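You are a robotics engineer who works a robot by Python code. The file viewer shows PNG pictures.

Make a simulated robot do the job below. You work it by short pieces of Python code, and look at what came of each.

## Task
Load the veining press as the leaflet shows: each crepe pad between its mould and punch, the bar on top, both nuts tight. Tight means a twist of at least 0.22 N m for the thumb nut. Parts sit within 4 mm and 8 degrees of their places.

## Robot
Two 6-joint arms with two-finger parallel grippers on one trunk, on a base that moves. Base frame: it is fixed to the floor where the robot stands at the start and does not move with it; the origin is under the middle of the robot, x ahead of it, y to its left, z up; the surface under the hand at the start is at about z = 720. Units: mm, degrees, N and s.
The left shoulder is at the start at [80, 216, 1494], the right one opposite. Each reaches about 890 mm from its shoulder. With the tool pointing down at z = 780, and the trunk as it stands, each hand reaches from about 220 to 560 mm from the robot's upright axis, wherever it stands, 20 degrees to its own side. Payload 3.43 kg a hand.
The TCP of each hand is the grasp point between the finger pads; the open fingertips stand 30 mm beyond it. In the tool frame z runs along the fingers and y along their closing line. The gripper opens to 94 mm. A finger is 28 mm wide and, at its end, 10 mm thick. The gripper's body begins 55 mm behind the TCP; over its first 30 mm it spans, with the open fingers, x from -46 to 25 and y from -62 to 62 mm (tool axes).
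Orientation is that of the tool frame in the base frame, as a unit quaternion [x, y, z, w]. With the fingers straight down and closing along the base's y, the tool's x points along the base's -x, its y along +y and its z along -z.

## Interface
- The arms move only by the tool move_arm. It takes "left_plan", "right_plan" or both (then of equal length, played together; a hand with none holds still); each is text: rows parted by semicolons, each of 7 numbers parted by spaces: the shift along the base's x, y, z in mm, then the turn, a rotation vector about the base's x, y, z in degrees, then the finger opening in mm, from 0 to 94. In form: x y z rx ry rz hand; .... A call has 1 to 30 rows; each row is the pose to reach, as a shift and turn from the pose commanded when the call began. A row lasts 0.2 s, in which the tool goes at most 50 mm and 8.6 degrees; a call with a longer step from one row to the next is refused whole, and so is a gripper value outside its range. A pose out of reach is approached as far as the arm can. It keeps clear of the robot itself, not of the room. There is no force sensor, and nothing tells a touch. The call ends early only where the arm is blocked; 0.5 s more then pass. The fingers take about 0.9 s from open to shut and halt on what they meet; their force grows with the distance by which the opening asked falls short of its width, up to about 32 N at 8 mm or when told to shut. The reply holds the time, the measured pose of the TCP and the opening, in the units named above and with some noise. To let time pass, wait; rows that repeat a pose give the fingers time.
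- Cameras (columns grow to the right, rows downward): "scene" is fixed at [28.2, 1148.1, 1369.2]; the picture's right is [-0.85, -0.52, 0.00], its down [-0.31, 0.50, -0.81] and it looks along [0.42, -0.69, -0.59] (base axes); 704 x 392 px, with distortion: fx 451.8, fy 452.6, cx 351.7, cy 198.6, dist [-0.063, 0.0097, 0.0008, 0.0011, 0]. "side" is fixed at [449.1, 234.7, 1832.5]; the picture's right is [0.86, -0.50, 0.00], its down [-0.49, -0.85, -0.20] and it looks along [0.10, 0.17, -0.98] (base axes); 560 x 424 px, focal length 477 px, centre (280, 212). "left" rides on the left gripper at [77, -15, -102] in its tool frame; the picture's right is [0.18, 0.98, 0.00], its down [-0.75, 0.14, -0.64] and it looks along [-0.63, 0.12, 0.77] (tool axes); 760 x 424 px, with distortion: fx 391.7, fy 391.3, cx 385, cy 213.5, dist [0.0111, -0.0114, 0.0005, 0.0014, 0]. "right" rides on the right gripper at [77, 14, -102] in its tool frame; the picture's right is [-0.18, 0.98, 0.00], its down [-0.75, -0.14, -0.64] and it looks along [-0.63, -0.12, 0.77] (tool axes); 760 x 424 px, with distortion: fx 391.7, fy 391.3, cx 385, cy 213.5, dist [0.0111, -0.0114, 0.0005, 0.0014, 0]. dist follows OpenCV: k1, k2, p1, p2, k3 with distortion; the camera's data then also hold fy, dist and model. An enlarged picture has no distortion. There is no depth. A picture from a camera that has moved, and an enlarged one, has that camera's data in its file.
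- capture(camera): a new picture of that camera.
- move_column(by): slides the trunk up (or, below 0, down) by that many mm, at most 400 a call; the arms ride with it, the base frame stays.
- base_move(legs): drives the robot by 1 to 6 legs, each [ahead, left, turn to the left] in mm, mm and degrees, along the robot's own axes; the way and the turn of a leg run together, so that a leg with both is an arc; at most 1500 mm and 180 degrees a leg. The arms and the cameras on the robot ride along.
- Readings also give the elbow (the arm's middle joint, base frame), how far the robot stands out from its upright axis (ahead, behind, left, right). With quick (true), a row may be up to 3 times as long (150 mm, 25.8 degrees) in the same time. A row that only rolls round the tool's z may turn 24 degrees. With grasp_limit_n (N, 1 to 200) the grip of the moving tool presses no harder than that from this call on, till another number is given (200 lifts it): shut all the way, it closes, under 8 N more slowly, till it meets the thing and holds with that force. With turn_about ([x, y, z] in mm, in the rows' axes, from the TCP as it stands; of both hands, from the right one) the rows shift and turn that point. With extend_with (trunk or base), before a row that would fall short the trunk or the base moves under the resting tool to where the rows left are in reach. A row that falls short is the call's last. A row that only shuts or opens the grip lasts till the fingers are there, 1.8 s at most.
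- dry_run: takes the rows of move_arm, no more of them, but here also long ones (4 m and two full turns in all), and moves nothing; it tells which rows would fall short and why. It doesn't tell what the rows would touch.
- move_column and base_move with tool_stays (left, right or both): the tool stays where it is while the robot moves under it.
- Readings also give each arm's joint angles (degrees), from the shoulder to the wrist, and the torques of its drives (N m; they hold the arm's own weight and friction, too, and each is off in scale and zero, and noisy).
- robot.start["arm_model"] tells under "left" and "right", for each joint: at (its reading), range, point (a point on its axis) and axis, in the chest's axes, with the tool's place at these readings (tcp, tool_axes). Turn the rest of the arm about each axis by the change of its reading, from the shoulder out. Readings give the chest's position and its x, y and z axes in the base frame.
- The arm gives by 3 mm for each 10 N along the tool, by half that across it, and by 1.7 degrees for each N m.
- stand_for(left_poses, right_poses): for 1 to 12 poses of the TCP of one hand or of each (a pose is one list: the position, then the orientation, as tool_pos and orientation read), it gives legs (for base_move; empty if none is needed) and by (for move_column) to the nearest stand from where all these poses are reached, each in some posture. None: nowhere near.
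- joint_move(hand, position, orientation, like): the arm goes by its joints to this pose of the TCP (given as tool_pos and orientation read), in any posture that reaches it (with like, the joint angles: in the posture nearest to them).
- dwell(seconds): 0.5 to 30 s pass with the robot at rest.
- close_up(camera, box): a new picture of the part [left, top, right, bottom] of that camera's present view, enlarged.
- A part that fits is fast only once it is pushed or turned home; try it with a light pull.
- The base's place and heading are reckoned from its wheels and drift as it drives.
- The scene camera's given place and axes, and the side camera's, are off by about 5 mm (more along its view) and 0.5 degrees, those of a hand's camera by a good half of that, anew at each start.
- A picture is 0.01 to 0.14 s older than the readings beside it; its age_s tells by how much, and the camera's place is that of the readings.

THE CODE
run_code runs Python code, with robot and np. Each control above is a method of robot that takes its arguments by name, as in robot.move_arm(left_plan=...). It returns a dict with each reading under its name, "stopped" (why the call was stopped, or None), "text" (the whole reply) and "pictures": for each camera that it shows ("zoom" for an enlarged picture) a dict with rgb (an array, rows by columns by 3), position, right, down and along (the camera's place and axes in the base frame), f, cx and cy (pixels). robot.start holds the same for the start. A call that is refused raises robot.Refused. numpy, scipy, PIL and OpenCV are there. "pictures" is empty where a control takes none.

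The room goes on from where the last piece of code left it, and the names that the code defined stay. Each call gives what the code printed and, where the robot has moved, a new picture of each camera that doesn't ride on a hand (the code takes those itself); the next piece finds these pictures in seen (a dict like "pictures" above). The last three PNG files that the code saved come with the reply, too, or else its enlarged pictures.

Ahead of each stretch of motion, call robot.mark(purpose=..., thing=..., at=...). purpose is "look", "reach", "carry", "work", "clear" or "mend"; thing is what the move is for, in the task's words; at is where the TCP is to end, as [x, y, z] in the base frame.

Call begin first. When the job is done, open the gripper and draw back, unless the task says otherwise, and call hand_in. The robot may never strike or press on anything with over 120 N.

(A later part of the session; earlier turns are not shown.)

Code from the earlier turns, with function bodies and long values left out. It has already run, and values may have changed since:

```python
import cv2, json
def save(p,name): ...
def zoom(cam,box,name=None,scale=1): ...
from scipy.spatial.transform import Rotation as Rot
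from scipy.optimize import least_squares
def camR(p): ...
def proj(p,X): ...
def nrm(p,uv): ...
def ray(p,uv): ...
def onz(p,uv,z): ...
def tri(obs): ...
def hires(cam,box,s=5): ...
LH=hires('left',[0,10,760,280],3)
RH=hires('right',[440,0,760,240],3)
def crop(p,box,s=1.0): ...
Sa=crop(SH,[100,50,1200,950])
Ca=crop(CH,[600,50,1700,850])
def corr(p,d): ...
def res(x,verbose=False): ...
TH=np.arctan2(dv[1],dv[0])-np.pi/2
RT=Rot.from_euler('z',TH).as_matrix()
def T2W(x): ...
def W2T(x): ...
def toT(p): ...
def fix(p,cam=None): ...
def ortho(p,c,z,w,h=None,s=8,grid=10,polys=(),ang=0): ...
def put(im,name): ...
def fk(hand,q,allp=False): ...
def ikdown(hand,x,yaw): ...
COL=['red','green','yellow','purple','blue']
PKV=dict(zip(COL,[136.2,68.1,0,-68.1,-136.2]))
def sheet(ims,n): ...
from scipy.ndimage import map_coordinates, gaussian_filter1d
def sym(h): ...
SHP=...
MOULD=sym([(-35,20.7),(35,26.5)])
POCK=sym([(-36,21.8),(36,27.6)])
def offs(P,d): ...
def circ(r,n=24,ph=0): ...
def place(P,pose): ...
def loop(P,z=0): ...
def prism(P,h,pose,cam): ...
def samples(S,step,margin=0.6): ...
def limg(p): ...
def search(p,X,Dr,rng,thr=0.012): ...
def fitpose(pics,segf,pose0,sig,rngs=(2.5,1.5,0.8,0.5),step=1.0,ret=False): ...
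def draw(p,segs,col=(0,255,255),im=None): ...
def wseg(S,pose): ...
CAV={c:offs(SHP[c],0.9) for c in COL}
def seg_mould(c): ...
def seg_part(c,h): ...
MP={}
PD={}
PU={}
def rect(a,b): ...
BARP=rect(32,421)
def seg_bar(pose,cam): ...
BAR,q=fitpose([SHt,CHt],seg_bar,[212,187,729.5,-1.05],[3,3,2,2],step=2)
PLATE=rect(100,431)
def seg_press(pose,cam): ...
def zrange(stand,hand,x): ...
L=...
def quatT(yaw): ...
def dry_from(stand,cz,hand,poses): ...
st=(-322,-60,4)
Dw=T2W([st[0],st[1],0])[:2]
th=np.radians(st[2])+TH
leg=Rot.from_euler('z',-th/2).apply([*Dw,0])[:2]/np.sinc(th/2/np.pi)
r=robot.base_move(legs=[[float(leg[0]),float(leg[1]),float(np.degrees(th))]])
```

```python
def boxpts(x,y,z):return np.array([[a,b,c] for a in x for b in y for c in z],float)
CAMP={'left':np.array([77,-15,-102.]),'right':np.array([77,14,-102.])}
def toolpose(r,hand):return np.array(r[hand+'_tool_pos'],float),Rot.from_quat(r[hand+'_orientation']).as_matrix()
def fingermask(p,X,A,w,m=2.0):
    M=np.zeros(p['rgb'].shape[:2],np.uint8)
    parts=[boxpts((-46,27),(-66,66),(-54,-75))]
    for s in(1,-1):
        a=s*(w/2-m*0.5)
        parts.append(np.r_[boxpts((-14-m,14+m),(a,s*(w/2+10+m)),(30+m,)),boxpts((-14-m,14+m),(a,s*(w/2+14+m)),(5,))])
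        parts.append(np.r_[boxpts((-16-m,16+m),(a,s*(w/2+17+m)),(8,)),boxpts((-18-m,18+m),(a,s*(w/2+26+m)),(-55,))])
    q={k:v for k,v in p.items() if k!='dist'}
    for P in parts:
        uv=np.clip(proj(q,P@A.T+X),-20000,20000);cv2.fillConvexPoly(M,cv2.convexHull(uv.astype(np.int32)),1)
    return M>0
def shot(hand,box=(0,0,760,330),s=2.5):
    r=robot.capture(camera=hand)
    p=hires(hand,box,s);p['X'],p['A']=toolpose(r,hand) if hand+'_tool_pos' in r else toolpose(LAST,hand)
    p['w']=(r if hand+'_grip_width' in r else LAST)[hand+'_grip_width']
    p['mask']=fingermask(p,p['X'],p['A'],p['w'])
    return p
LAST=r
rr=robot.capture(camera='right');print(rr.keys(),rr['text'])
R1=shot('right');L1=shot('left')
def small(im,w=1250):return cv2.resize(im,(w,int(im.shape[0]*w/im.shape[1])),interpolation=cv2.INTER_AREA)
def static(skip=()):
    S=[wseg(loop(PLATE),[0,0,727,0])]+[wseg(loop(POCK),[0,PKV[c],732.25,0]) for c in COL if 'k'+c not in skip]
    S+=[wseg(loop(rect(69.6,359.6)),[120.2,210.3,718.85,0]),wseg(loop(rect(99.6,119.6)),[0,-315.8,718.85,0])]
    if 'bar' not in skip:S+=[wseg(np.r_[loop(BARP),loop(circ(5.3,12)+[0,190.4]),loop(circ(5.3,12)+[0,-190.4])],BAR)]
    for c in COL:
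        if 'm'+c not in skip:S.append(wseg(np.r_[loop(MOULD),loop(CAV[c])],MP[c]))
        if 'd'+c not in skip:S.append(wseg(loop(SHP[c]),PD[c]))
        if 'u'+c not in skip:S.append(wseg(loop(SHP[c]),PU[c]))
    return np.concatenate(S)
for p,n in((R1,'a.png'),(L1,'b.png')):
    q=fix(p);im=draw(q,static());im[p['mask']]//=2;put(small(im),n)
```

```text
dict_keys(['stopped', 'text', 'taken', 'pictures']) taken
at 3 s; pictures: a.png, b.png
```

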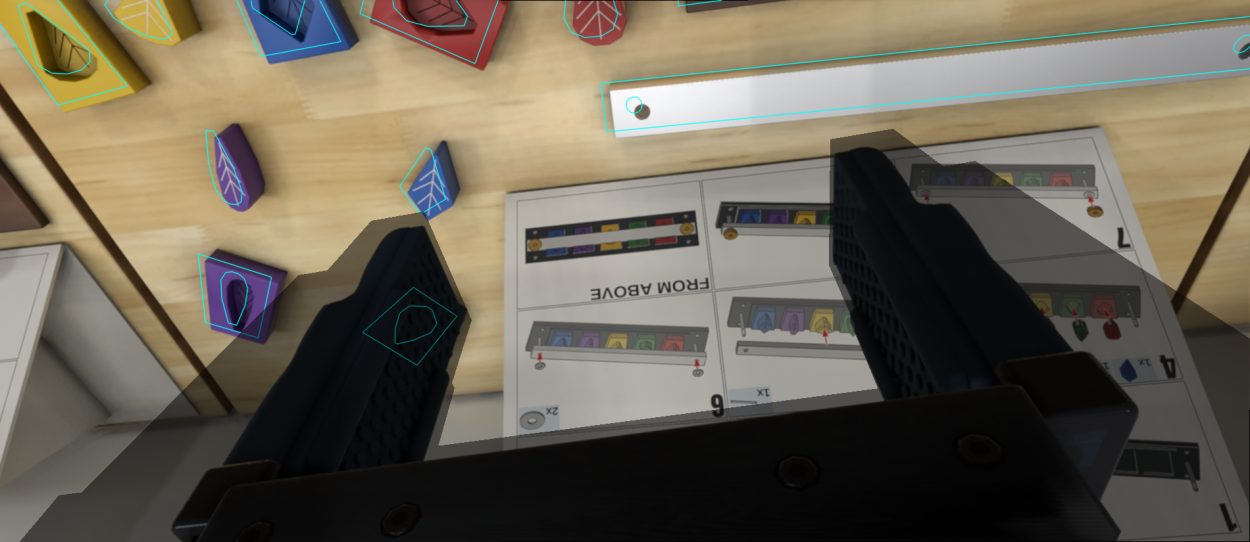

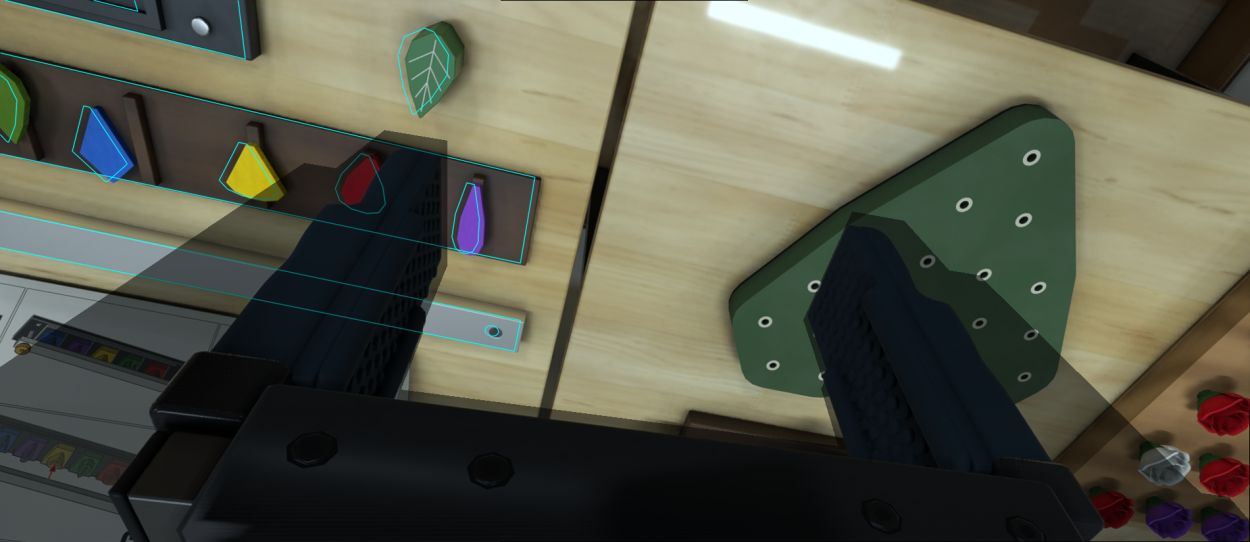

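```python
def fingermask(p,X,A,w,m=1.5):
    M=np.zeros(p['rgb'].shape[:2],np.uint8)
    parts=[boxpts((-46,26),(-66,66),(-54,-75))]
    for s in(1,-1):
        a=s*(w/2-m)
        parts.append(np.r_[boxpts((-14-m,14+m),(a,s*(w/2+9+m)),(30+m,)),boxpts((-14-m,14+m),(a,s*(w/2+11+m)),(5,))])
        parts.append(np.r_[boxpts((-15-m,15+m),(a,s*(w/2+14+m)),(6,)),boxpts((-16-m,16+m),(a,s*(w/2+17+m)),(-55,))])
    q={k:v for k,v in p.items() if k!='dist'}
    for P in parts:
        uv=np.clip(proj(q,P@A.T+X),-20000,20000);cv2.fillConvexPoly(M,cv2.convexHull(uv.astype(np.int32)),1)
    return M>0
def fitcam(p,S,rngs=(2.5,1.5,0.8,0.5),step=1.5,sig=(3,3,3,.5,.5,.5)):
    P,D=samples(S,step);limg(p)
    dep=(P-p['position'])@camR(p)[2];keep=dep>40;P,D=P[keep],D[keep]
    d=np.zeros(6);sig=np.array(sig,float)
    cc=lambda d:corr(p,np.r_[d[:3],np.radians(d[3:])])
    for rng in rngs:
        ok,uv,n,k=search(cc(d),P,D,rng);Pk,uv,n,k=P[ok],uv[ok],n[ok],k[ok]
        r=lambda x:((proj(cc(x),Pk)-uv)*n).sum(1)/k/(0.25*rng)
        def f(x):
            e=r(x);return np.r_[np.sign(e)*np.sqrt(np.log1p(e*e)),2*x/sig]
        d=least_squares(f,d,x_scale=sig).x
    e=r(d)*0.25*rng;g=np.abs(e)<0.4
    q=cc(d);q['edges']=(Pk[g],uv[g],n[g],k[g])
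    return q,d,(len(e),round(float(np.mean(np.abs(e)<0.25)),2),round(float(np.median(np.abs(e))),2))
LH['X'],LH['A']=toolpose(robot.start,'left');RH['X'],RH['A']=toolpose(robot.start,'right');LH['w']=RH['w']=94
FIT={}
for nm,p in(('LH',LH),('RH',RH),('R1',R1),('L1',L1)):
    p['mask']=fingermask(p,p['X'],p['A'],p['w']);p.pop('_l',None)
    q,d,s=fitcam(fix(p),static(),rngs=(7,5,3,2,1.2,0.8,0.6) if nm in('R1','L1') else (2,1.2,0.8,0.6),sig=(6,6,3,.5,.5,.5));FIT[nm]=q
    print(nm,d,s,'shift T',q['position']-fix(p)['position'])
for nm,n in(('R1','a.png'),('L1','b.png'),('LH','c.png')):
    q=FIT[nm];im=draw(q,static());im[q['mask']]//=2;put(small(im),n)
```

```text
LH [ 0.28 -0.25  0.13 -0.01 -0.03  0.01] (3073, 0.49, 0.25) shift T [-0.1   0.29 -0.26]
RH [-2.37  0.13  2.95  0.39  0.25  0.41] (661, 0.75, 0.11) shift T [ 0.88 -2.98 -2.17]
R1 [-9.58 -3.15 -2.53  0.06  0.49  0.27] (1442, 0.7, 0.15) shift T [-5.12 -9.04 -0.12]
L1 [-3.47 -2.6  -3.09 -0.14  0.13 -0.18] (1135, 0.75, 0.14) shift T [-2.98 -4.35  0.69]
at 3 s; pictures: a.png, b.png, c.png
```

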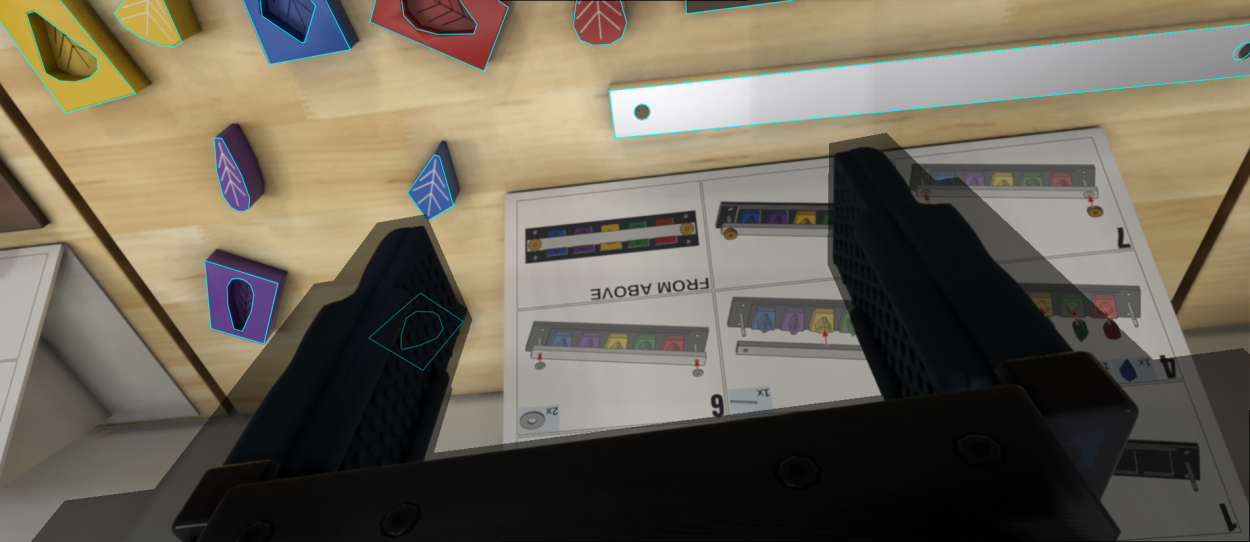

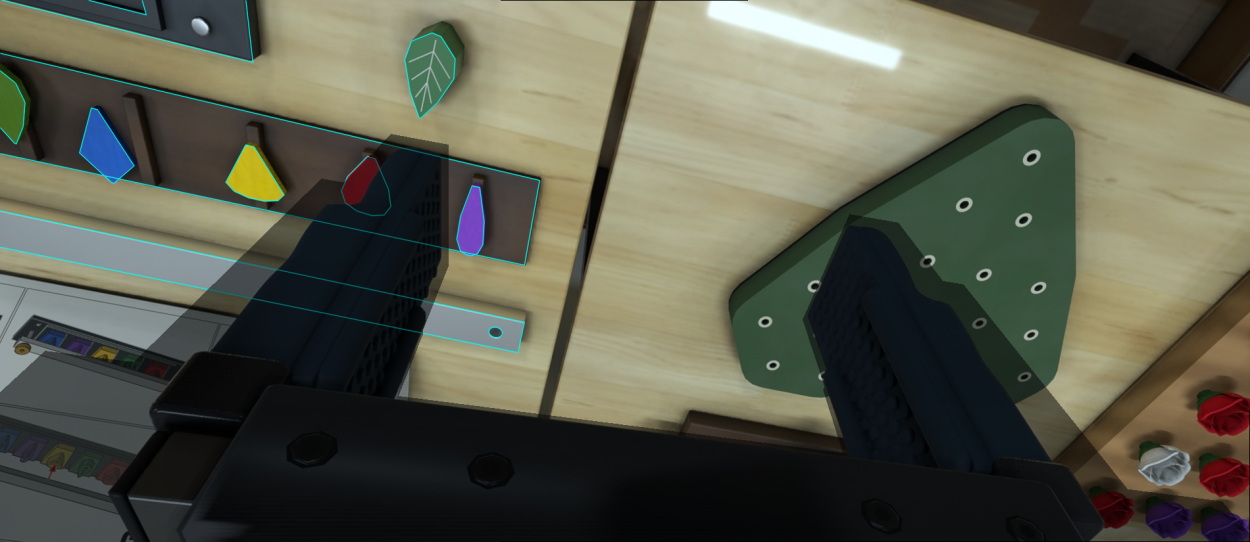

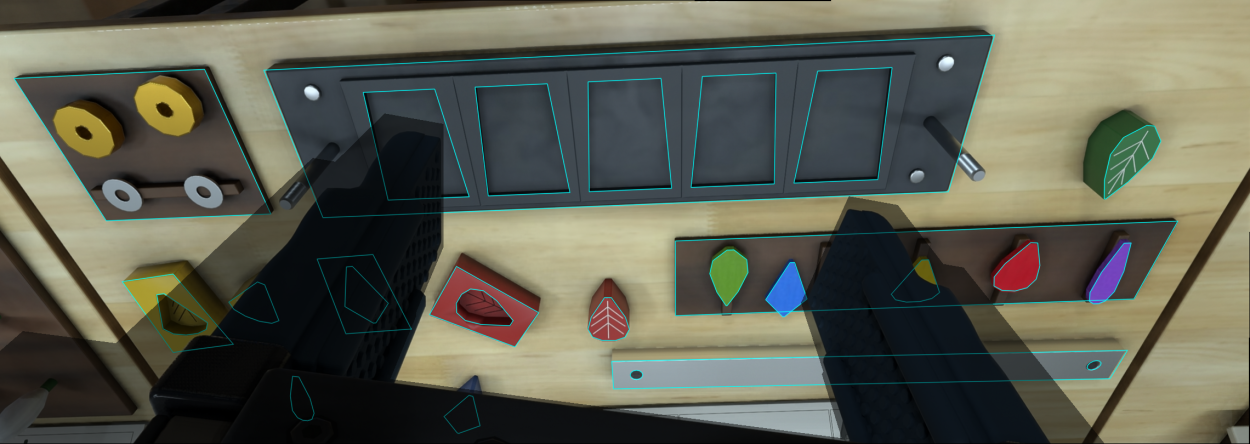

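```python
robot.mark(purpose='reach',thing='red mould',at=[float(v) for v in T2W([136,-110,752])])
LAST=robot.move_column(by=-220);print(LAST['text'])
R2=shot('right');L2=shot('left')
for nm,p,prev,pp in(('R2',R2,'R1',R1),('L2',L2,'L1',L1)):
    q=fix(p);q['position']=q['position']+FIT[prev]['position']-fix(pp)['position']
    q,d,s=fitcam(q,static(),rngs=(4,3,2,1.2,0.8,0.5),sig=(6,6,3,.5,.5,.5));FIT[nm]=q
    print(nm,d,s,'shift T',q['position']-fix(p)['position'])
for nm,n in(('R2','a.png'),('L2','b.png')):
    q=FIT[nm];im=draw(q,static());put(small(im),n)
```

```text
time: 5.8
left_tool_pos: [268.6, 877.8, 802.3]
left_orientation: [-0.149, 0.989, 0.0, 0.0]
left_grip_width: 93.9
left_joint angles: [45.6, -0.8, 0.0, 115.1, 0.0, -114.2, -45.5]
left_joint torques: [0.62, 5.78, 0.11, 9.51, -0.04, 0.08, -0.05]
left_elbow: [128.5, 609.7, 912.3]
right_tool_pos: [537.1, 502.8, 836.5]
right_orientation: [-0.148, 0.989, 0.0, 0.0]
right_grip_width: 94.3
right_joint angles: [-31.7, 17.5, 0.0, 97.7, 0.0, -115.2, 31.7]
right_joint torques: [-1.27, 14.28, 0.23, 7.41, 0.11, 0.13, -0.06]
right_elbow: [336.8, 277.5, 938.8]
trunk travel left (down, up): [-606.0, 234.0]
robot x, y, heading: [100.7, 349.8, 17.4]
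stands out: [514.0, 406.0, 518.0, 376.0]
chest position: [101.5, 350.4, 1275.3]
chest axes: [[0.9561, 0.2932, 0.0001], [-0.2932, 0.9561, 0.0], [-0.0001, 0.0, 1.0]]
R2 [1.45 1.75 3.77 0.04 0.42 0.25] (880, 0.76, 0.09) shift T [-1.21 -8.04 -1.87]
L2 [ 0.07  0.52 -0.09 -0.    0.01  0.  ] (17, 1.0, 0.05) shift T [-2.68 -4.21  1.09]
at 6 s; pictures: scene, side, a.png, b.png
```

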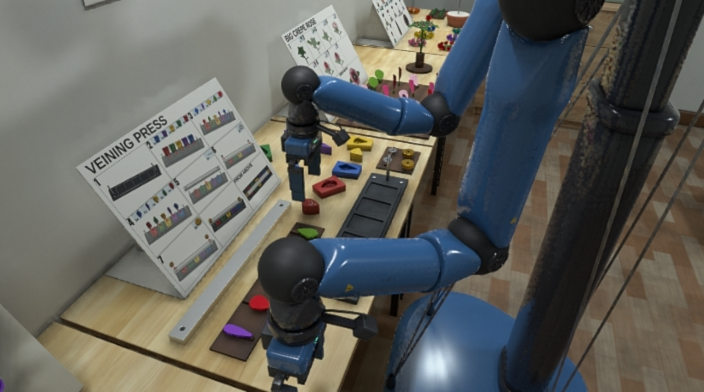

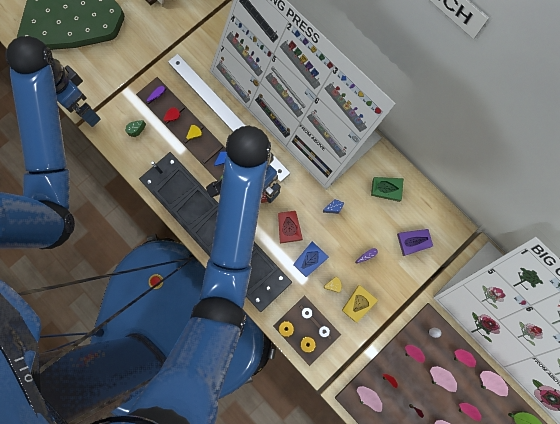

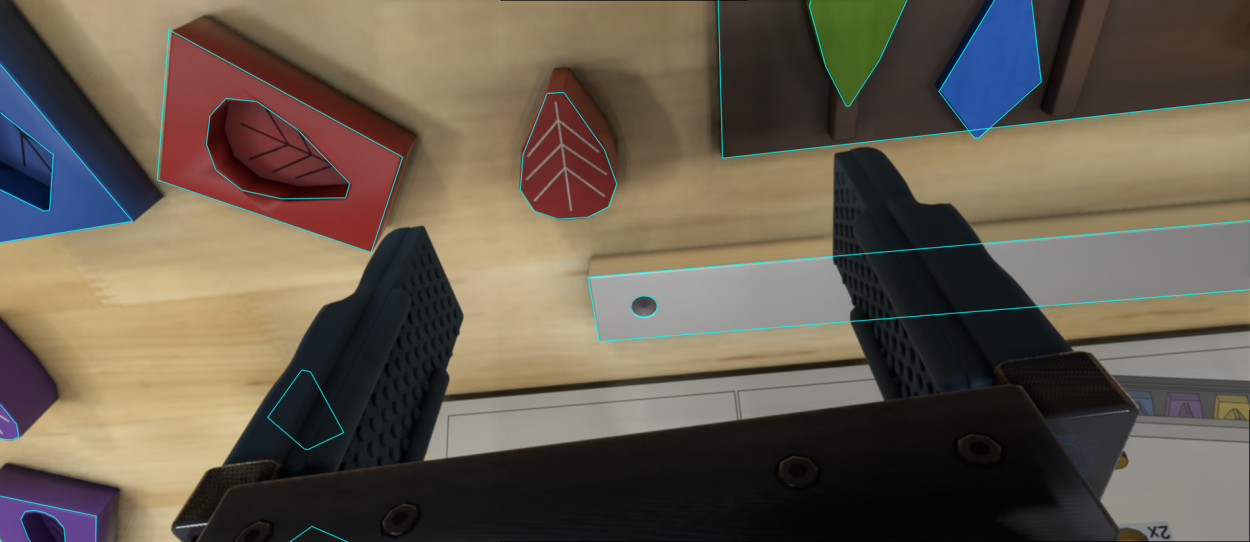

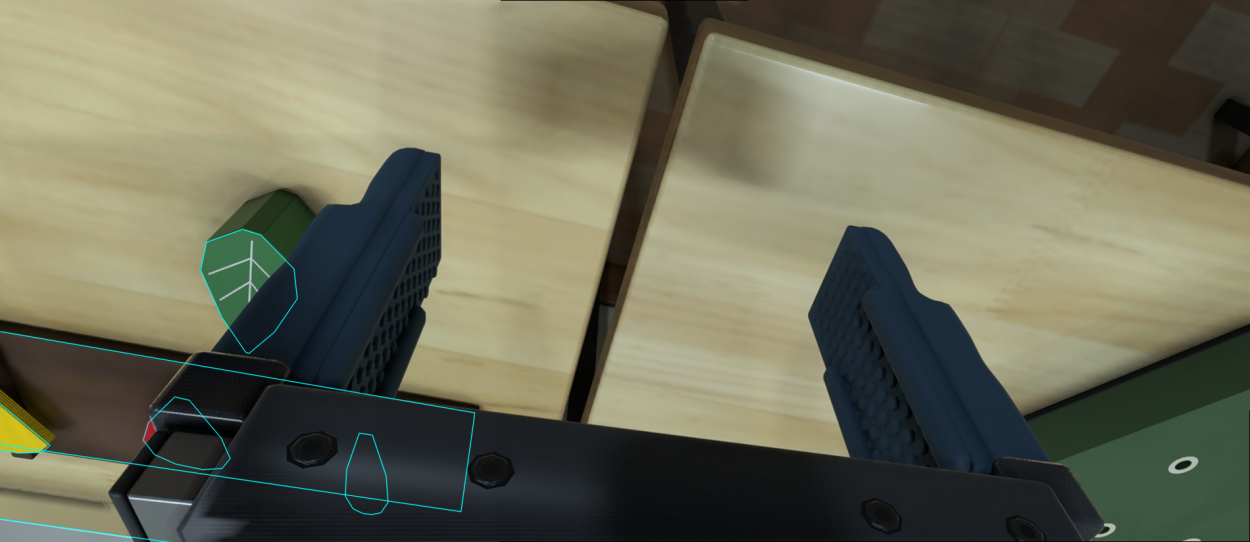

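```python
def tipsegs(w,t=10,L=20):
    S=[]
    for s in(1,-1):
        a,b=s*w/2,s*(w/2+t)
        P=np.array([[-14,a,30],[14,a,30],[14,b,30],[-14,b,30]],float)
        S+=[[P[i],P[(i+1)%4]] for i in range(4)]+[[P[i],P[i]-[0,0,L]] for i in range(2)]
    return np.array(S)
X,A=toolpose(LAST,'right')
Xt=W2T(X)+[-2,-6,0];At=RT.T@A
S=tipsegs(94.3)@At.T+Xt
Z1=fix(zoom('scene',[270,150,380,212]),'scene');put(cv2.resize(draw(Z1,S),None,fx=1.7,fy=1.7),'a.png');Zs=Z1
Z2=fix(zoom('side',[195,150,300,225]),'side');put(cv2.resize(draw(Z2,S),None,fx=2,fy=2),'b.png')
Fa=zoom('right',[200,80,340,260]);Fb=zoom('right',[460,70,600,250])
S=tipsegs(94.3)@A.T+X
put(sheet([cv2.resize(draw(F,S),None,fx=2,fy=2)[:,400:1100] for F in(Fa,Fb)],2),'c.png')
print(Fa['f'],Fa['rgb'].shape)
```

```text
916.5 (422, 760, 3)
at 6 s; pictures: a.png, b.png, c.png
```

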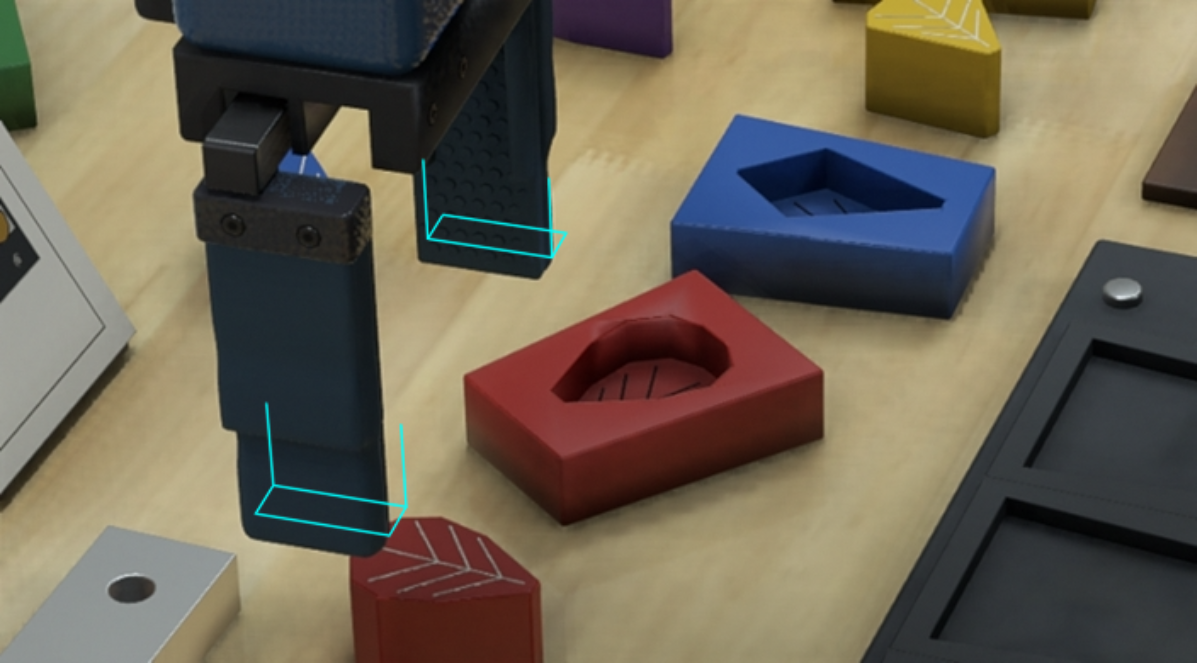

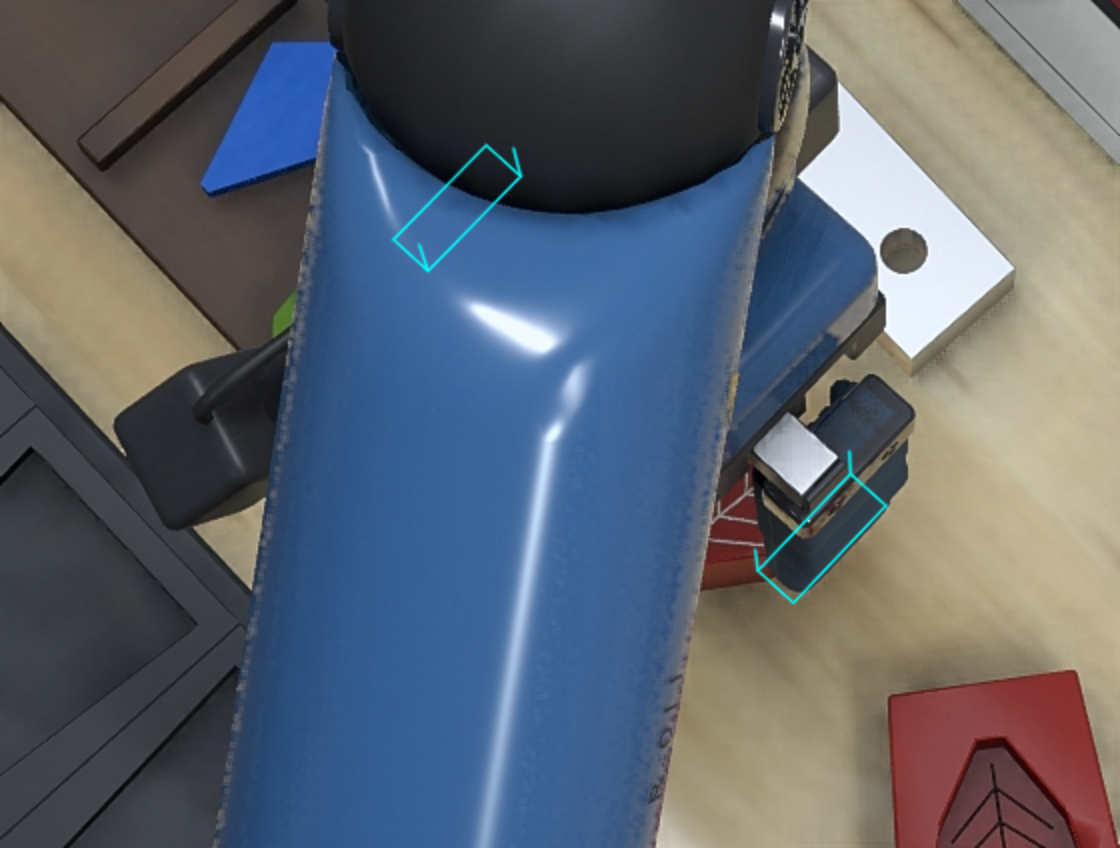

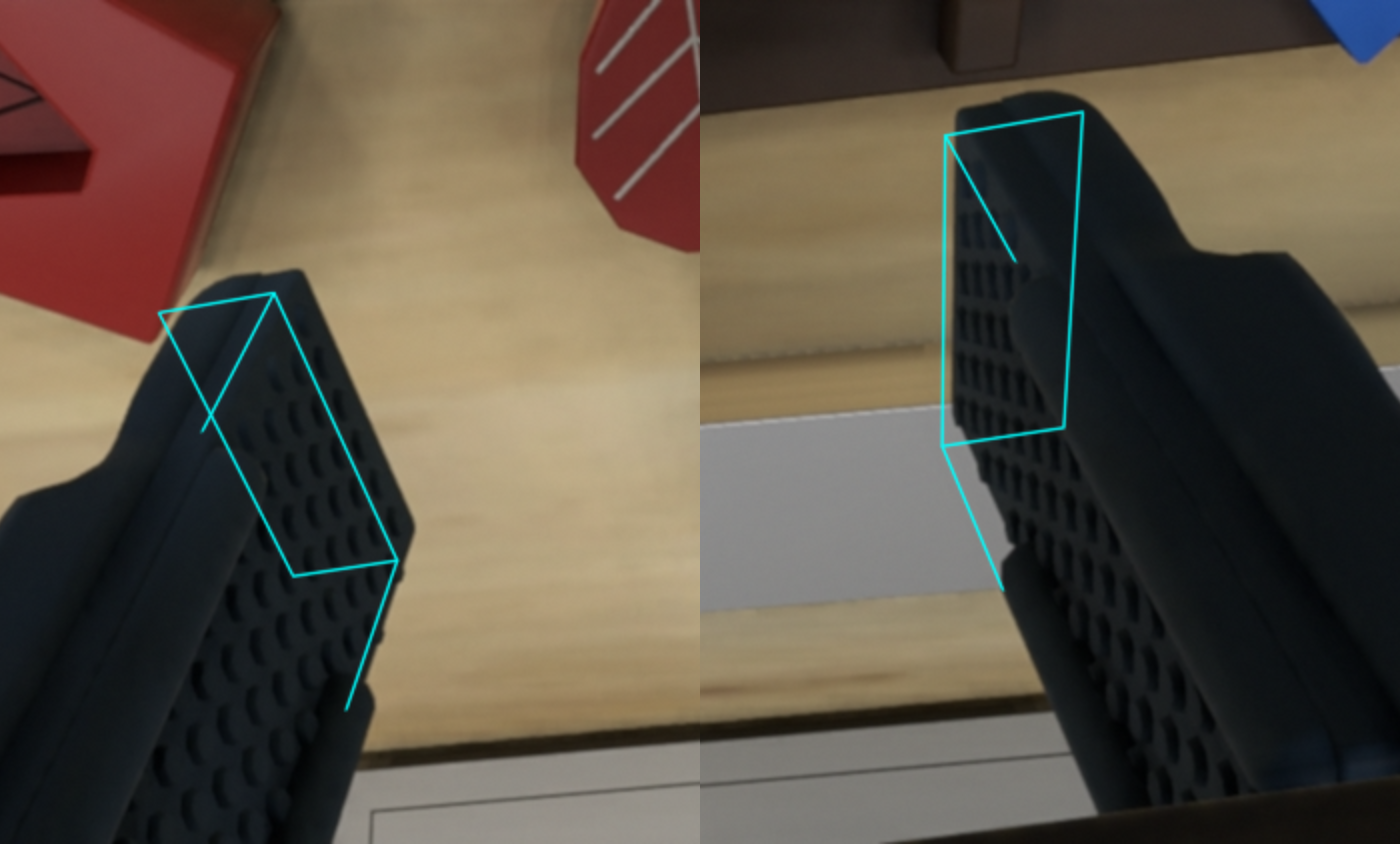

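```python
def like(z,q):
    o=dict(z)
    for k in('position','right','down','along'):o[k]=q[k]
    return o
Fa2,Fb2=like(Fa,FIT['R2']),like(Fb,FIT['R2'])
a,ra=tri([(Fa2,(351.5,134.5)),(Zs,(541/1.7,280/1.7))]);b,rb=tri([(Fa2,(408,264)),(Zs,(418/1.7,264/1.7))])
print(a,ra,b,rb,np.linalg.norm(a-b))
z=(a[2]+b[2])/2
c=onz(Fb2,[(329,54),(326.5,207.5)],z);ab=onz(Fa2,[(351.5,134.5),(408,264)],z)
print(c,ab,np.linalg.norm(c.mean(0)-ab.mean(0)),'centre',(c.mean(0)+ab.mean(0))/2,'reading',W2T(X),'yaw',np.degrees(np.arctan2(*(c.mean(0)-ab.mean(0))[[1,0]]))-90)
for zz in(800,802,804,806):
    c=onz(Fb2,[(329,54),(326.5,207.5)],zz);ab=onz(Fa2,[(351.5,134.5),(408,264)],zz);print(zz,np.linalg.norm(c.mean(0)-ab.mean(0)),np.linalg.norm(c[0]-c[1]),(c.mean(0)+ab.mean(0))/2)
print(FIT['R2']['position'],W2T(R2['position']))
print('table',tri([(Sa,(983,806)),(Ca,(247,536))])[0])
```

```text
[126.89 -48.44 800.52] [0.2 0.2] [155.14 -47.27 799.3 ] [0.1 0.1] 28.29978168990468
[[120.21  47.11 799.91]
 [148.52  49.08 799.91]] [[127.02 -48.68 799.91]
 [154.57 -46.99 799.91]] 96.1476400830263 centre [137.58   0.13 799.91] reading [137.23   4.98 836.5 ] yaw 3.8335556146182768
800 96.0852681429028 28.365790751336288 [137.53   0.13 800.  ]
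802 94.67881514941979 27.950585048258088 [136.35   0.26 802.  ]
804 93.27236215593675 27.535379345179905 [135.17   0.38 804.  ]
806 91.8659091624537 27.12017364210172 [133.99   0.51 806.  ]
[ 56.91   8.69 936.63] [ 57.88  16.05 937.6 ]
table [600.74 492.64 718.9 ]
at 6 s; pictures: none, as the robot has not moved
```

```python
Ga=zoom('left',[170,70,310,250]);Gb=zoom('left',[440,80,580,260])
Xl,Al=toolpose(LAST,'left')
S=tipsegs(93.9)@Al.T+Xl
put(sheet([cv2.resize(draw(F,S),None,fx=2,fy=2)[:,400:1100] for F in(Ga,Gb)],2),'a.png')
Zl=fix(zoom('scene',[240,320,350,392]),'scene')
S=tipsegs(93.9)@(RT.T@Al).T+W2T(Xl)+[-1,-4,-6]
put(cv2.resize(draw(Zl,S),None,fx=1.7,fy=1.7),'b.png')
for nm,p in(('LH',LH),('L1',L1),('L2',L2),('RH',RH),('R1',R1),('R2',R2)):
    print(nm,(p['position']-p['X'])@p['A'],np.round((camR(p)@p['A']).ravel()*100,2))
```

```text
LH [  75.6  -15.8 -101.4] [ 18.57  98.26   0.11 -75.24  14.29 -64.3  -63.2   11.86  76.58]
L1 [  76.54  -16.69 -102.46] [ 18.27  98.32  -0.03 -75.33  13.98 -64.26 -63.18  11.77  76.62]
L2 [  75.1   -15.15 -103.3 ] [ 18.32  98.31  -0.08 -75.19  13.96 -64.43 -63.33  11.87  76.48]
RH [  77.5    15.4  -101.46] [-18.49  98.28   0.15 -75.53 -14.11 -64.   -62.88 -11.94  76.84]
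R1 [  76.97   14.47 -102.69] [-18.41  98.29  -0.04 -75.27 -14.13 -64.3  -63.21 -11.81  76.59]
R2 [  78.38   16.57 -101.1 ] [-18.42  98.29   0.14 -75.28 -14.01 -64.32 -63.2  -11.95  76.57]
at 6 s; pictures: a.png, b.png
```

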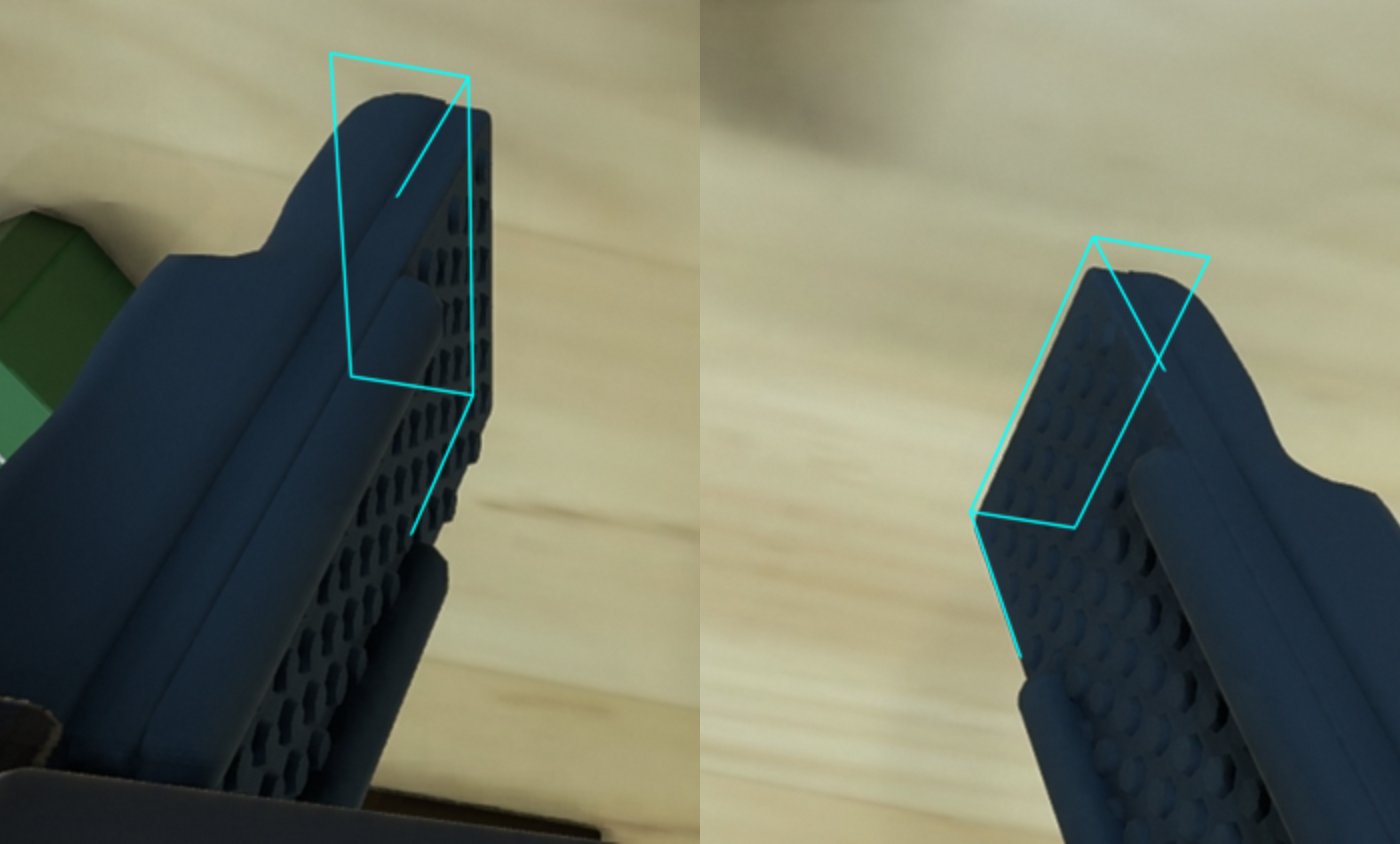

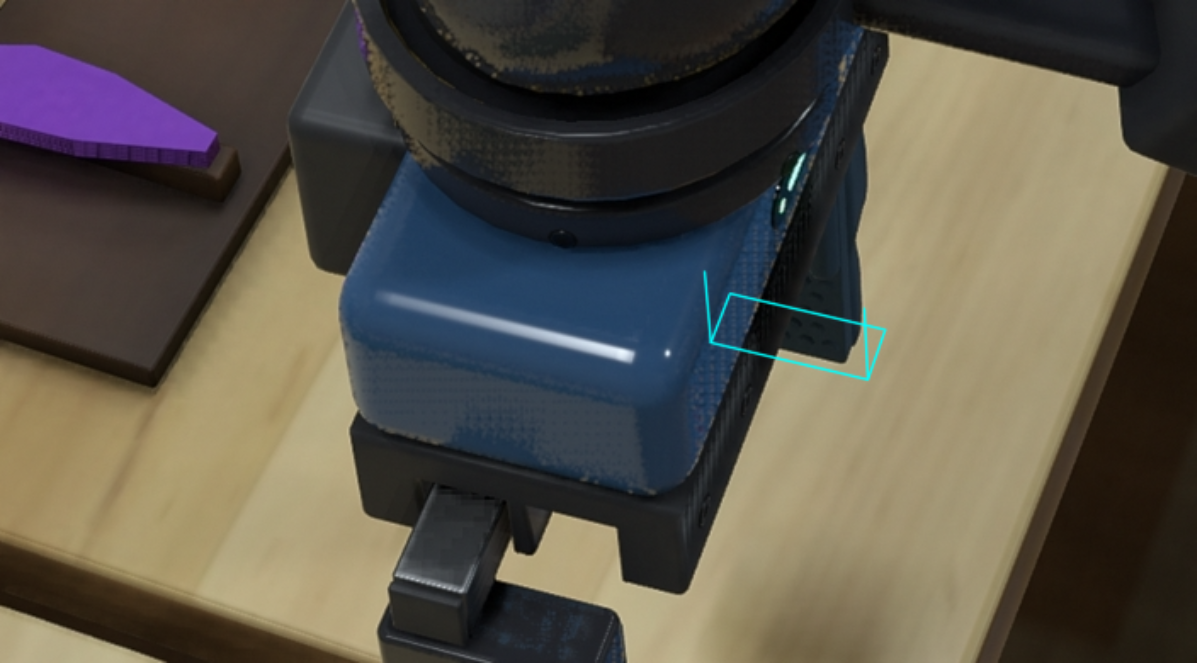

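```python
NOM={}
for h,ps in(('left',(LH,L1,L2)),('right',(RH,R1,R2))):
    M=np.mean([camR(p)@p['A'] for p in ps],0);U,_,Vt=np.linalg.svd(M);NOM[h]=(np.array([77,-14.8 if h=='left' else 14.8,-102.]),U@Vt)
def toolcam(z,h,d=np.zeros(6)):
    o=dict(z);o['position']=NOM[h][0];o['right'],o['down'],o['along']=NOM[h][1];return corr(o,d)
FO={'right':[(Fa,(351.5,134.5),(14,-1)),(Fa,(408,264),(-14,-1)),(Fb,(329,54),(14,1)),(Fb,(326.5,207.5),(-14,1))],
'left':[(Ga,(445.5,55.5),(14,-1)),(Ga,(446,206.5),(-14,-1)),(Gb,(394,134),(14,1)),(Gb,(337,257.5),(-14,1))]}
for h in FO:
    for z in(30,34):
        P=np.array([onz(toolcam(F,h),uv,z)[0] for F,uv,_ in FO[h]]);print(h,z,P[:,:2].ravel(),'gap',P[2:,1].mean()-P[:2,1].mean(),'wid',P[::2,0].mean()-P[1::2,0].mean(),'c',P.mean(0))
print(onz(Zl,[(847/1.7,361/1.7)],766),onz(Zl,[(847/1.7,361/1.7)],772),np.array([14,-48,30])@(RT.T@Al).T+W2T(Xl))
print(tri([(Zl,(847/1.7,361/1.7)),(like(Ga,FIT['L2']),(445.5,55.5))]),FIT['L2']['position'],W2T(L2['position']),W2T(Xl))
```

```text
right 30 [ 14.08 -46.02 -12.49 -46.2   14.4   46.57 -12.79  46.51] gap 92.65404280980484 wid 26.877038202551166 c [ 0.8   0.22 30.  ]
right 34 [ 12.17 -47.87 -15.2  -48.05  12.51  47.53 -15.51  47.47] gap 95.46174107676862 wid 27.69149390565879 c [-1.51 -0.23 34.  ]
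left 30 [ 14.31 -44.75 -12.53 -44.8   14.06  47.21 -11.21  46.98] gap 91.87473675034425 wid 26.057252579687383 c [ 1.16  1.16 30.  ]
left 34 [ 12.41 -45.66 -15.24 -45.71  12.16  49.09 -13.89  48.85] gap 94.65881968217288 wid 26.84686629422336 c [-1.14  1.64 34.  ]
[[-46.73 376.63 766.  ]] [[-48.42 380.37 772.  ]] [-50.39 381.96 772.3 ]
(array([-48.03, 378.85, 769.05]), array([0.5, 0.5])) [-115.29  405.36  906.27] [-113.68  410.35  905.6 ] [-39.86 430.84 802.3 ]
at 6 s; pictures: none, as the robot has not moved
```

```python
TIP=33.0
def nomtool(p,h):
    A=camR(p).T@NOM[h][1];return np.array(p['position'])-A@NOM[h][0],A
def Gapply(g,x,R=None):
    Rg=Rot.from_rotvec(np.radians(g[3:6])).as_matrix();c=np.array([100,0,750.])
    x2=Rg@(np.array(x)-c)+c+g[:3]
    return x2 if R is None else (x2,Rg@R)
def camT(p,h,g,H):
    q=toT(corr(p,np.r_[H[:3],np.radians(H[3:])]));x,R=Gapply(g,q['position'],camR(q).T)
    q['position']=x;q['right'],q['down'],q['along']=R.T;return q
def info(q):
    P,uv,n,k=q['edges'];J=[]
    for i in range(6):
        d=np.zeros(6);d[i]=0.01;d[3:]=np.radians(d[3:])
        J.append(((proj(corr(q,d),P)-proj(q,P))*n).sum(1)/k/0.01)
    J=np.array(J).T;return J.T@J/0.2**2*min(1,25/len(P))
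SHOTS=[]
def addshot(p,q,h,frame=1,noise=1.0):
    lite=lambda a:{k:a[k] for k in('position','right','down','along','f','cx','cy')}
    C=np.linalg.inv(info(q)+np.eye(6)*1e-4)+np.diag([.35**2]*3+[.06**2]*3)*noise**2
    SHOTS.append(dict(p=lite(p),q=lite(q),h=h,fr=frame,W=np.linalg.inv(np.linalg.cholesky(C))))
addshot(LH,FIT['LH'],'left',0);addshot(RH,FIT['RH'],'right',0);addshot(R1,FIT['R1'],'right',1,4);addshot(L1,FIT['L1'],'left',1,4);addshot(R2,FIT['R2'],'right',1)
TIPOBS=[(R2,'right',Zs,(541/1.7,280/1.7),(13.9,-47.9,TIP)),(R2,'right',Zs,(418/1.7,264/1.7),(-13.9,-47.9,TIP)),(L2,'left',Zl,(847/1.7,361/1.7),(13.9,-47.7,TIP))]
def dpose(a,b):
    R=camR(a);return np.r_[R@(np.array(b['position'])-a['position']),Rot.from_matrix(R@camR(b).T).as_rotvec(degrees=True)]
CAL=np.zeros(21)
def unpack(x):
    g1=x[:6];g0=np.r_[x[6:8],x[2:5],x[8]];return {0:g0,1:g1},{'left':x[9:15],'right':x[15:21]}
def calres(x,vb=False):
    G,H=unpack(x);r=[]
    for s in SHOTS:
        d=dpose(s['q'],camT(s['p'],s['h'],G[s['fr']],H[s['h']]));e=s['W']@d;r+=list(e)
        if vb:print(s['h'],d,round(float(np.linalg.norm(e)),1))
    for h in FO:
        for F,uv,(a,s) in FO[h]:
            c=toolcam(F,h,np.r_[H[h][:3],np.radians(H[h][3:])]);w=94.3 if h=='right' else 93.9
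            e=(proj(c,[np.sign(a)*13.7,s*(w/2+0.6),TIP])[0]-uv)/F['f']*155;r+=list(e/0.4)
            if vb:print('  f',e)
    for p,h,Z,uv,P in TIPOBS:
        X,A=nomtool(p,h);e=(proj(Z,Gapply(G[1],W2T(X+A@np.array(P))))[0]-uv)/Z['f']*np.linalg.norm(W2T(X)-Z['position']);r+=list(e/0.5)
        if vb:print('  s',e)
    r+=list(x[:6]/[10,10,4,.1,.1,.7])+list(x[6:9]/[3,3,.3])+list(x[9:]/np.tile([2,2,3,.35,.35,.35],2))
    return np.array(r)
def calibrate(vb=False):
    global CAL,G1,HH
    CAL=least_squares(calres,CAL,loss='soft_l1',f_scale=2).x
    if vb:calres(CAL,True)
    G,HH=unpack(CAL);G1=G[1]
    if vb:print(G,HH)
calibrate(True)
```

```text
left [-0.43  0.3   0.04 -0.01 -0.01 -0.01] 1.3
right [ 1.14 -1.68 -1.35 -0.22 -0.03 -0.06] 2.7
right [ 2.49  1.76  3.85  0.11 -0.19 -0.04] 3.0
left [-2.3   0.2   1.03  0.12 -0.09  0.04] 1.9
right [ 1.14  0.27  0.27  0.13 -0.11 -0.02] 2.5
  f [0.1  0.03]
  f [0.29 0.04]
  f [0.19 0.02]
  f [ 0.26 -0.56]
  f [-0.13  0.18]
  f [-0.02 -0.11]
  f [-0.16 -0.36]
  f [-0.26  0.66]
  s [0.13 0.44]
  s [ 0.14 -0.14]
  s [ 0.26 -1.19]
{0: array([ 3.04, -0.59, -2.1 ,  0.01, -0.08, -0.14]), 1: array([ 1.23, -5.4 , -2.1 ,  0.01, -0.08,  0.01])} {'left': array([-1.32,  0.09, -2.5 ,  0.19, -0.02,  0.17]), 'right': array([-1.  , -0.25, -1.74,  0.05,  0.21,  0.24])}
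at 6 s; pictures: none, as the robot has not moved
```

```python
def yawof(A):return np.degrees(np.arctan2(A[1,1],A[0,1]))-90
def wrap(a):return (a+180)%360-180
def tiltof(A):return np.degrees([A[1,2],-A[0,2]])   # about u, about v
def base2tip(X,A):
    x,R=Gapply(G1,W2T(X+A@[0,0,TIP]),RT.T@A);return np.r_[x,wrap(yawof(R))],R
# commanded pose, kept as fingertip centre and yaw in the table frame
CMD={'right':base2tip(*nomtool(R2,'right'))[0],'left':base2tip(*nomtool(L2,'left'))[0]}
GRIP={'right':94,'left':94}
RB=RT@Rot.from_euler('z',-G1[5],degrees=True).as_matrix()
print(CMD)
def tcp_at(x):return [round(float(v),1) for v in T2W(np.array(x[:3])-G1[:3])+[0,0,TIP]]
def blend(pts,rad):
    pts=[np.array(p,float) for p in pts];out=[pts[0]]
    for i in range(1,len(pts)-1):
        a,b,c=pts[i-1:i+2];la,lc=np.linalg.norm((a-b)[:3]),np.linalg.norm((c-b)[:3])
        r=rad[i-1] if hasattr(rad,'__len__') else rad
        ra,rc=r if hasattr(r,'__len__') else (r,r)
        fa=min(ra/max(la,1e-6),0.5 if i>1 else 0.8);fc=min(rc/max(lc,1e-6),0.5 if i<len(pts)-2 else 0.8)
        p0,p2=b+(a-b)*fa,b+(c-b)*fc
        out+=[(1-t)**2*p0+2*t*(1-t)*b+t*t*p2 for t in np.linspace(0,1,20)]
    out.append(pts[-1]);out=np.array(out);D=[out[0]]
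    for a,b in zip(out[:-1],out[1:]):
        n=max(1,int(max(np.linalg.norm((b-a)[:3]),abs(b[3]-a[3])*4)/0.5));D+=[a+(b-a)*k/n for k in range(1,n+1)]
    return np.array(D)
def timed(pts,rad=30,vmax=44,wmax=8.3,acc=14,v0=5,v1=3,n=None):
    """rows (u,v,z,yaw[,grip]) along a rounded polyline with eased speed"""
    D=blend(pts,rad);d=np.diff(D,axis=0)
    ds=np.maximum(np.linalg.norm(d[:,:3],axis=1),np.abs(d[:,3])*vmax/wmax)+1e-9
    s=np.r_[0,np.cumsum(ds)];m=(s[1:]+s[:-1])/2
    v=np.minimum(vmax,np.minimum(np.sqrt(v0**2+2*acc*m),np.sqrt(v1**2+2*acc*0.6*(s[-1]-m))))
    tg=d[:,:3]/ds[:,None];k=np.linalg.norm(np.gradient(gaussian_filter1d(tg,4,axis=0),axis=0),axis=1)/np.maximum(gaussian_filter1d(ds,4),1e-3) if len(ds)>3 else 0*ds
    v=np.minimum(v,np.maximum(10,np.sqrt(1.3*acc/(k+1e-6))))
    for i in range(1,len(v)):v[i]=min(v[i],np.sqrt(v[i-1]**2+2*acc*ds[i]))
    for i in range(len(v)-2,-1,-1):v[i]=min(v[i],np.sqrt(v[i+1]**2+2*acc*ds[i]))
    t=np.r_[0,np.cumsum(ds/v)];n=max(n or 0,int(np.ceil(t[-1])))
    tt=np.arange(1,n+1)*t[-1]/n
    return np.stack([np.interp(tt,t,D[:,j]) for j in range(D.shape[1])],1)
def rowtext(h,rows):
    out=[]
    for r in rows:
        d=RB@(r[:3]-CMD[h][:3]);out.append('%.2f %.2f %.2f 0 0 %.2f %.1f'%(*d,r[3]-CMD[h][3],r[4]))
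    return ';'.join(out)
def play(dry=True,**kw):
    global LAST
    plans={h:np.array(kw.pop(h),float) for h in('left','right') if h in kw}
    n=max(len(p) for p in plans.values())
    for h in plans:plans[h]=np.r_[plans[h],np.repeat(plans[h][-1:],n-len(plans[h]),0)]
    for i in range(0,n,30):
        args={h+'_plan':rowtext(h,p[i:i+30]) for h,p in plans.items()}
        if dry:
            t=robot.dry_run(**args)['text']
            if not t.startswith('every row is in reach'):raise RuntimeError(t)
        LAST=robot.move_arm(**args,**kw)
        for h,p in plans.items():CMD[h]=p[i:i+30][-1][:4].copy();GRIP[h]=p[i:i+30][-1][4]
        if LAST['stopped']:print(LAST['text']);raise RuntimeError('stopped: '+str(LAST['stopped']))
    for h in plans:
        print('t',LAST['time'],n,'rows',h,'cmd',CMD[h],'read-cmd',np.r_[(base2tip(*toolpose(LAST,h))[0]-CMD[h])[:3],wrap(base2tip(*toolpose(LAST,h))[0][3]-CMD[h][3])],'w',LAST[h+'_grip_width'],'chest',LAST['chest position'][2])
def path(h,pts,grip=None,**kw):
    """pts: (u,v,z,yaw[,grip]) after the present pose"""
    g=GRIP[h] if grip is None else grip
    P=[np.r_[CMD[h],GRIP[h]]]+[np.r_[p,g] if len(p)==4 else np.array(p,float) for p in pts]
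    return timed(P,**kw)
SKIP=set()
def look(h,extra=None,add=True,rngs=(3,2,1.2,0.8,0.5),name='a.png',s=2.5,occl=None,box=(0,0,760,300)):
    p=shot(h,box,s);X,A=nomtool(p,h)
    q0=camT(p,h,G1,HH[h]);tp,R=base2tip(X,A)
    q0['mask']=fingermask(q0,tp[:3]-R[:,2]*30,R,p['w'])
    if occl is not None:
        M=q0['mask'].astype(np.uint8)
        for P in occl(tp,R):cv2.fillConvexPoly(M,cv2.convexHull(np.clip(proj(q0,P),-20000,20000).astype(np.int32)),1)
        q0['mask']=M>0
    S=static(SKIP) if extra is None else np.r_[static(SKIP),extra]
    q,d,st=fitcam(q0,S,rngs=rngs,sig=(1.5,1.5,1.5,.15,.15,.15),step=1.0)
    if add and st[0]>150 and st[1]>0.45:addshot(p,q,h);calibrate()
    q['tip'],q['R']=tipfrom(q,h);q['raw']=p;q['S']=S
    e=q['tip']-CMD[h];e[3]=wrap(e[3]);q['err']=e
    print(h,'fit',d,st,'tip',q['tip'],'tilt',tiltof(q['R']),'true-cmd',e)
    if name:put(small(draw(q,S)),name)
    return q
def tipfrom(q,h):
    c=toolcam({},h,np.r_[HH[h][:3],np.radians(HH[h][3:])]);R=camR(q).T@camR(c)
    x=q['position']+R@(np.array([0,0,TIP])-c['position']);return np.r_[x,wrap(yawof(R))],R
m=MP['red']
rows=path('right',[(m[0],m[1],775,m[3]+90),(m[0],m[1],750,m[3]+90)],grip=88,rad=30);print(rows)
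robot.mark(purpose='reach',thing='red mould',at=tcp_at([m[0],m[1],723]))
play(right=rows)
q=look('right')
```

```text
{'right': array([137.06,   1.17, 800.67,   4.02]), 'left': array([-36.67, 425.3 , 768.45,   4.08])}
[[ 136.82   -5.02  799.31    1.94   93.68]
 [ 136.29  -18.23  796.42   -2.49   93.01]
 [ 135.49  -38.46  791.99   -9.28   91.97]
 [ 134.57  -61.78  786.88  -17.1    90.78]
 [ 133.75  -82.36  782.37  -24.01   89.72]
 [ 133.1   -98.72  777.68  -29.5    88.88]
 [ 132.62 -110.87  769.33  -33.58   88.26]
 [ 132.42 -115.91  756.62  -35.27   88.  ]
 [ 132.42 -115.98  750.    -35.3    88.  ]]
t 8.4 9 rows right cmd [ 132.42 -115.98  750.    -35.3 ] read-cmd [ 1.69 -0.12 -1.76  0.13] w 87.7 chest 1275.2
right fit [ 0.65 -0.81 -0.61 -0.24 -0.33  0.09] (837, 0.67, 0.14) tip [ 131.9  -116.47  748.03  -35.38] tilt [-0.44 -0.2 ] true-cmd [-0.52 -0.49 -1.97 -0.09]
at 8 s; pictures: scene, side, a.png
```

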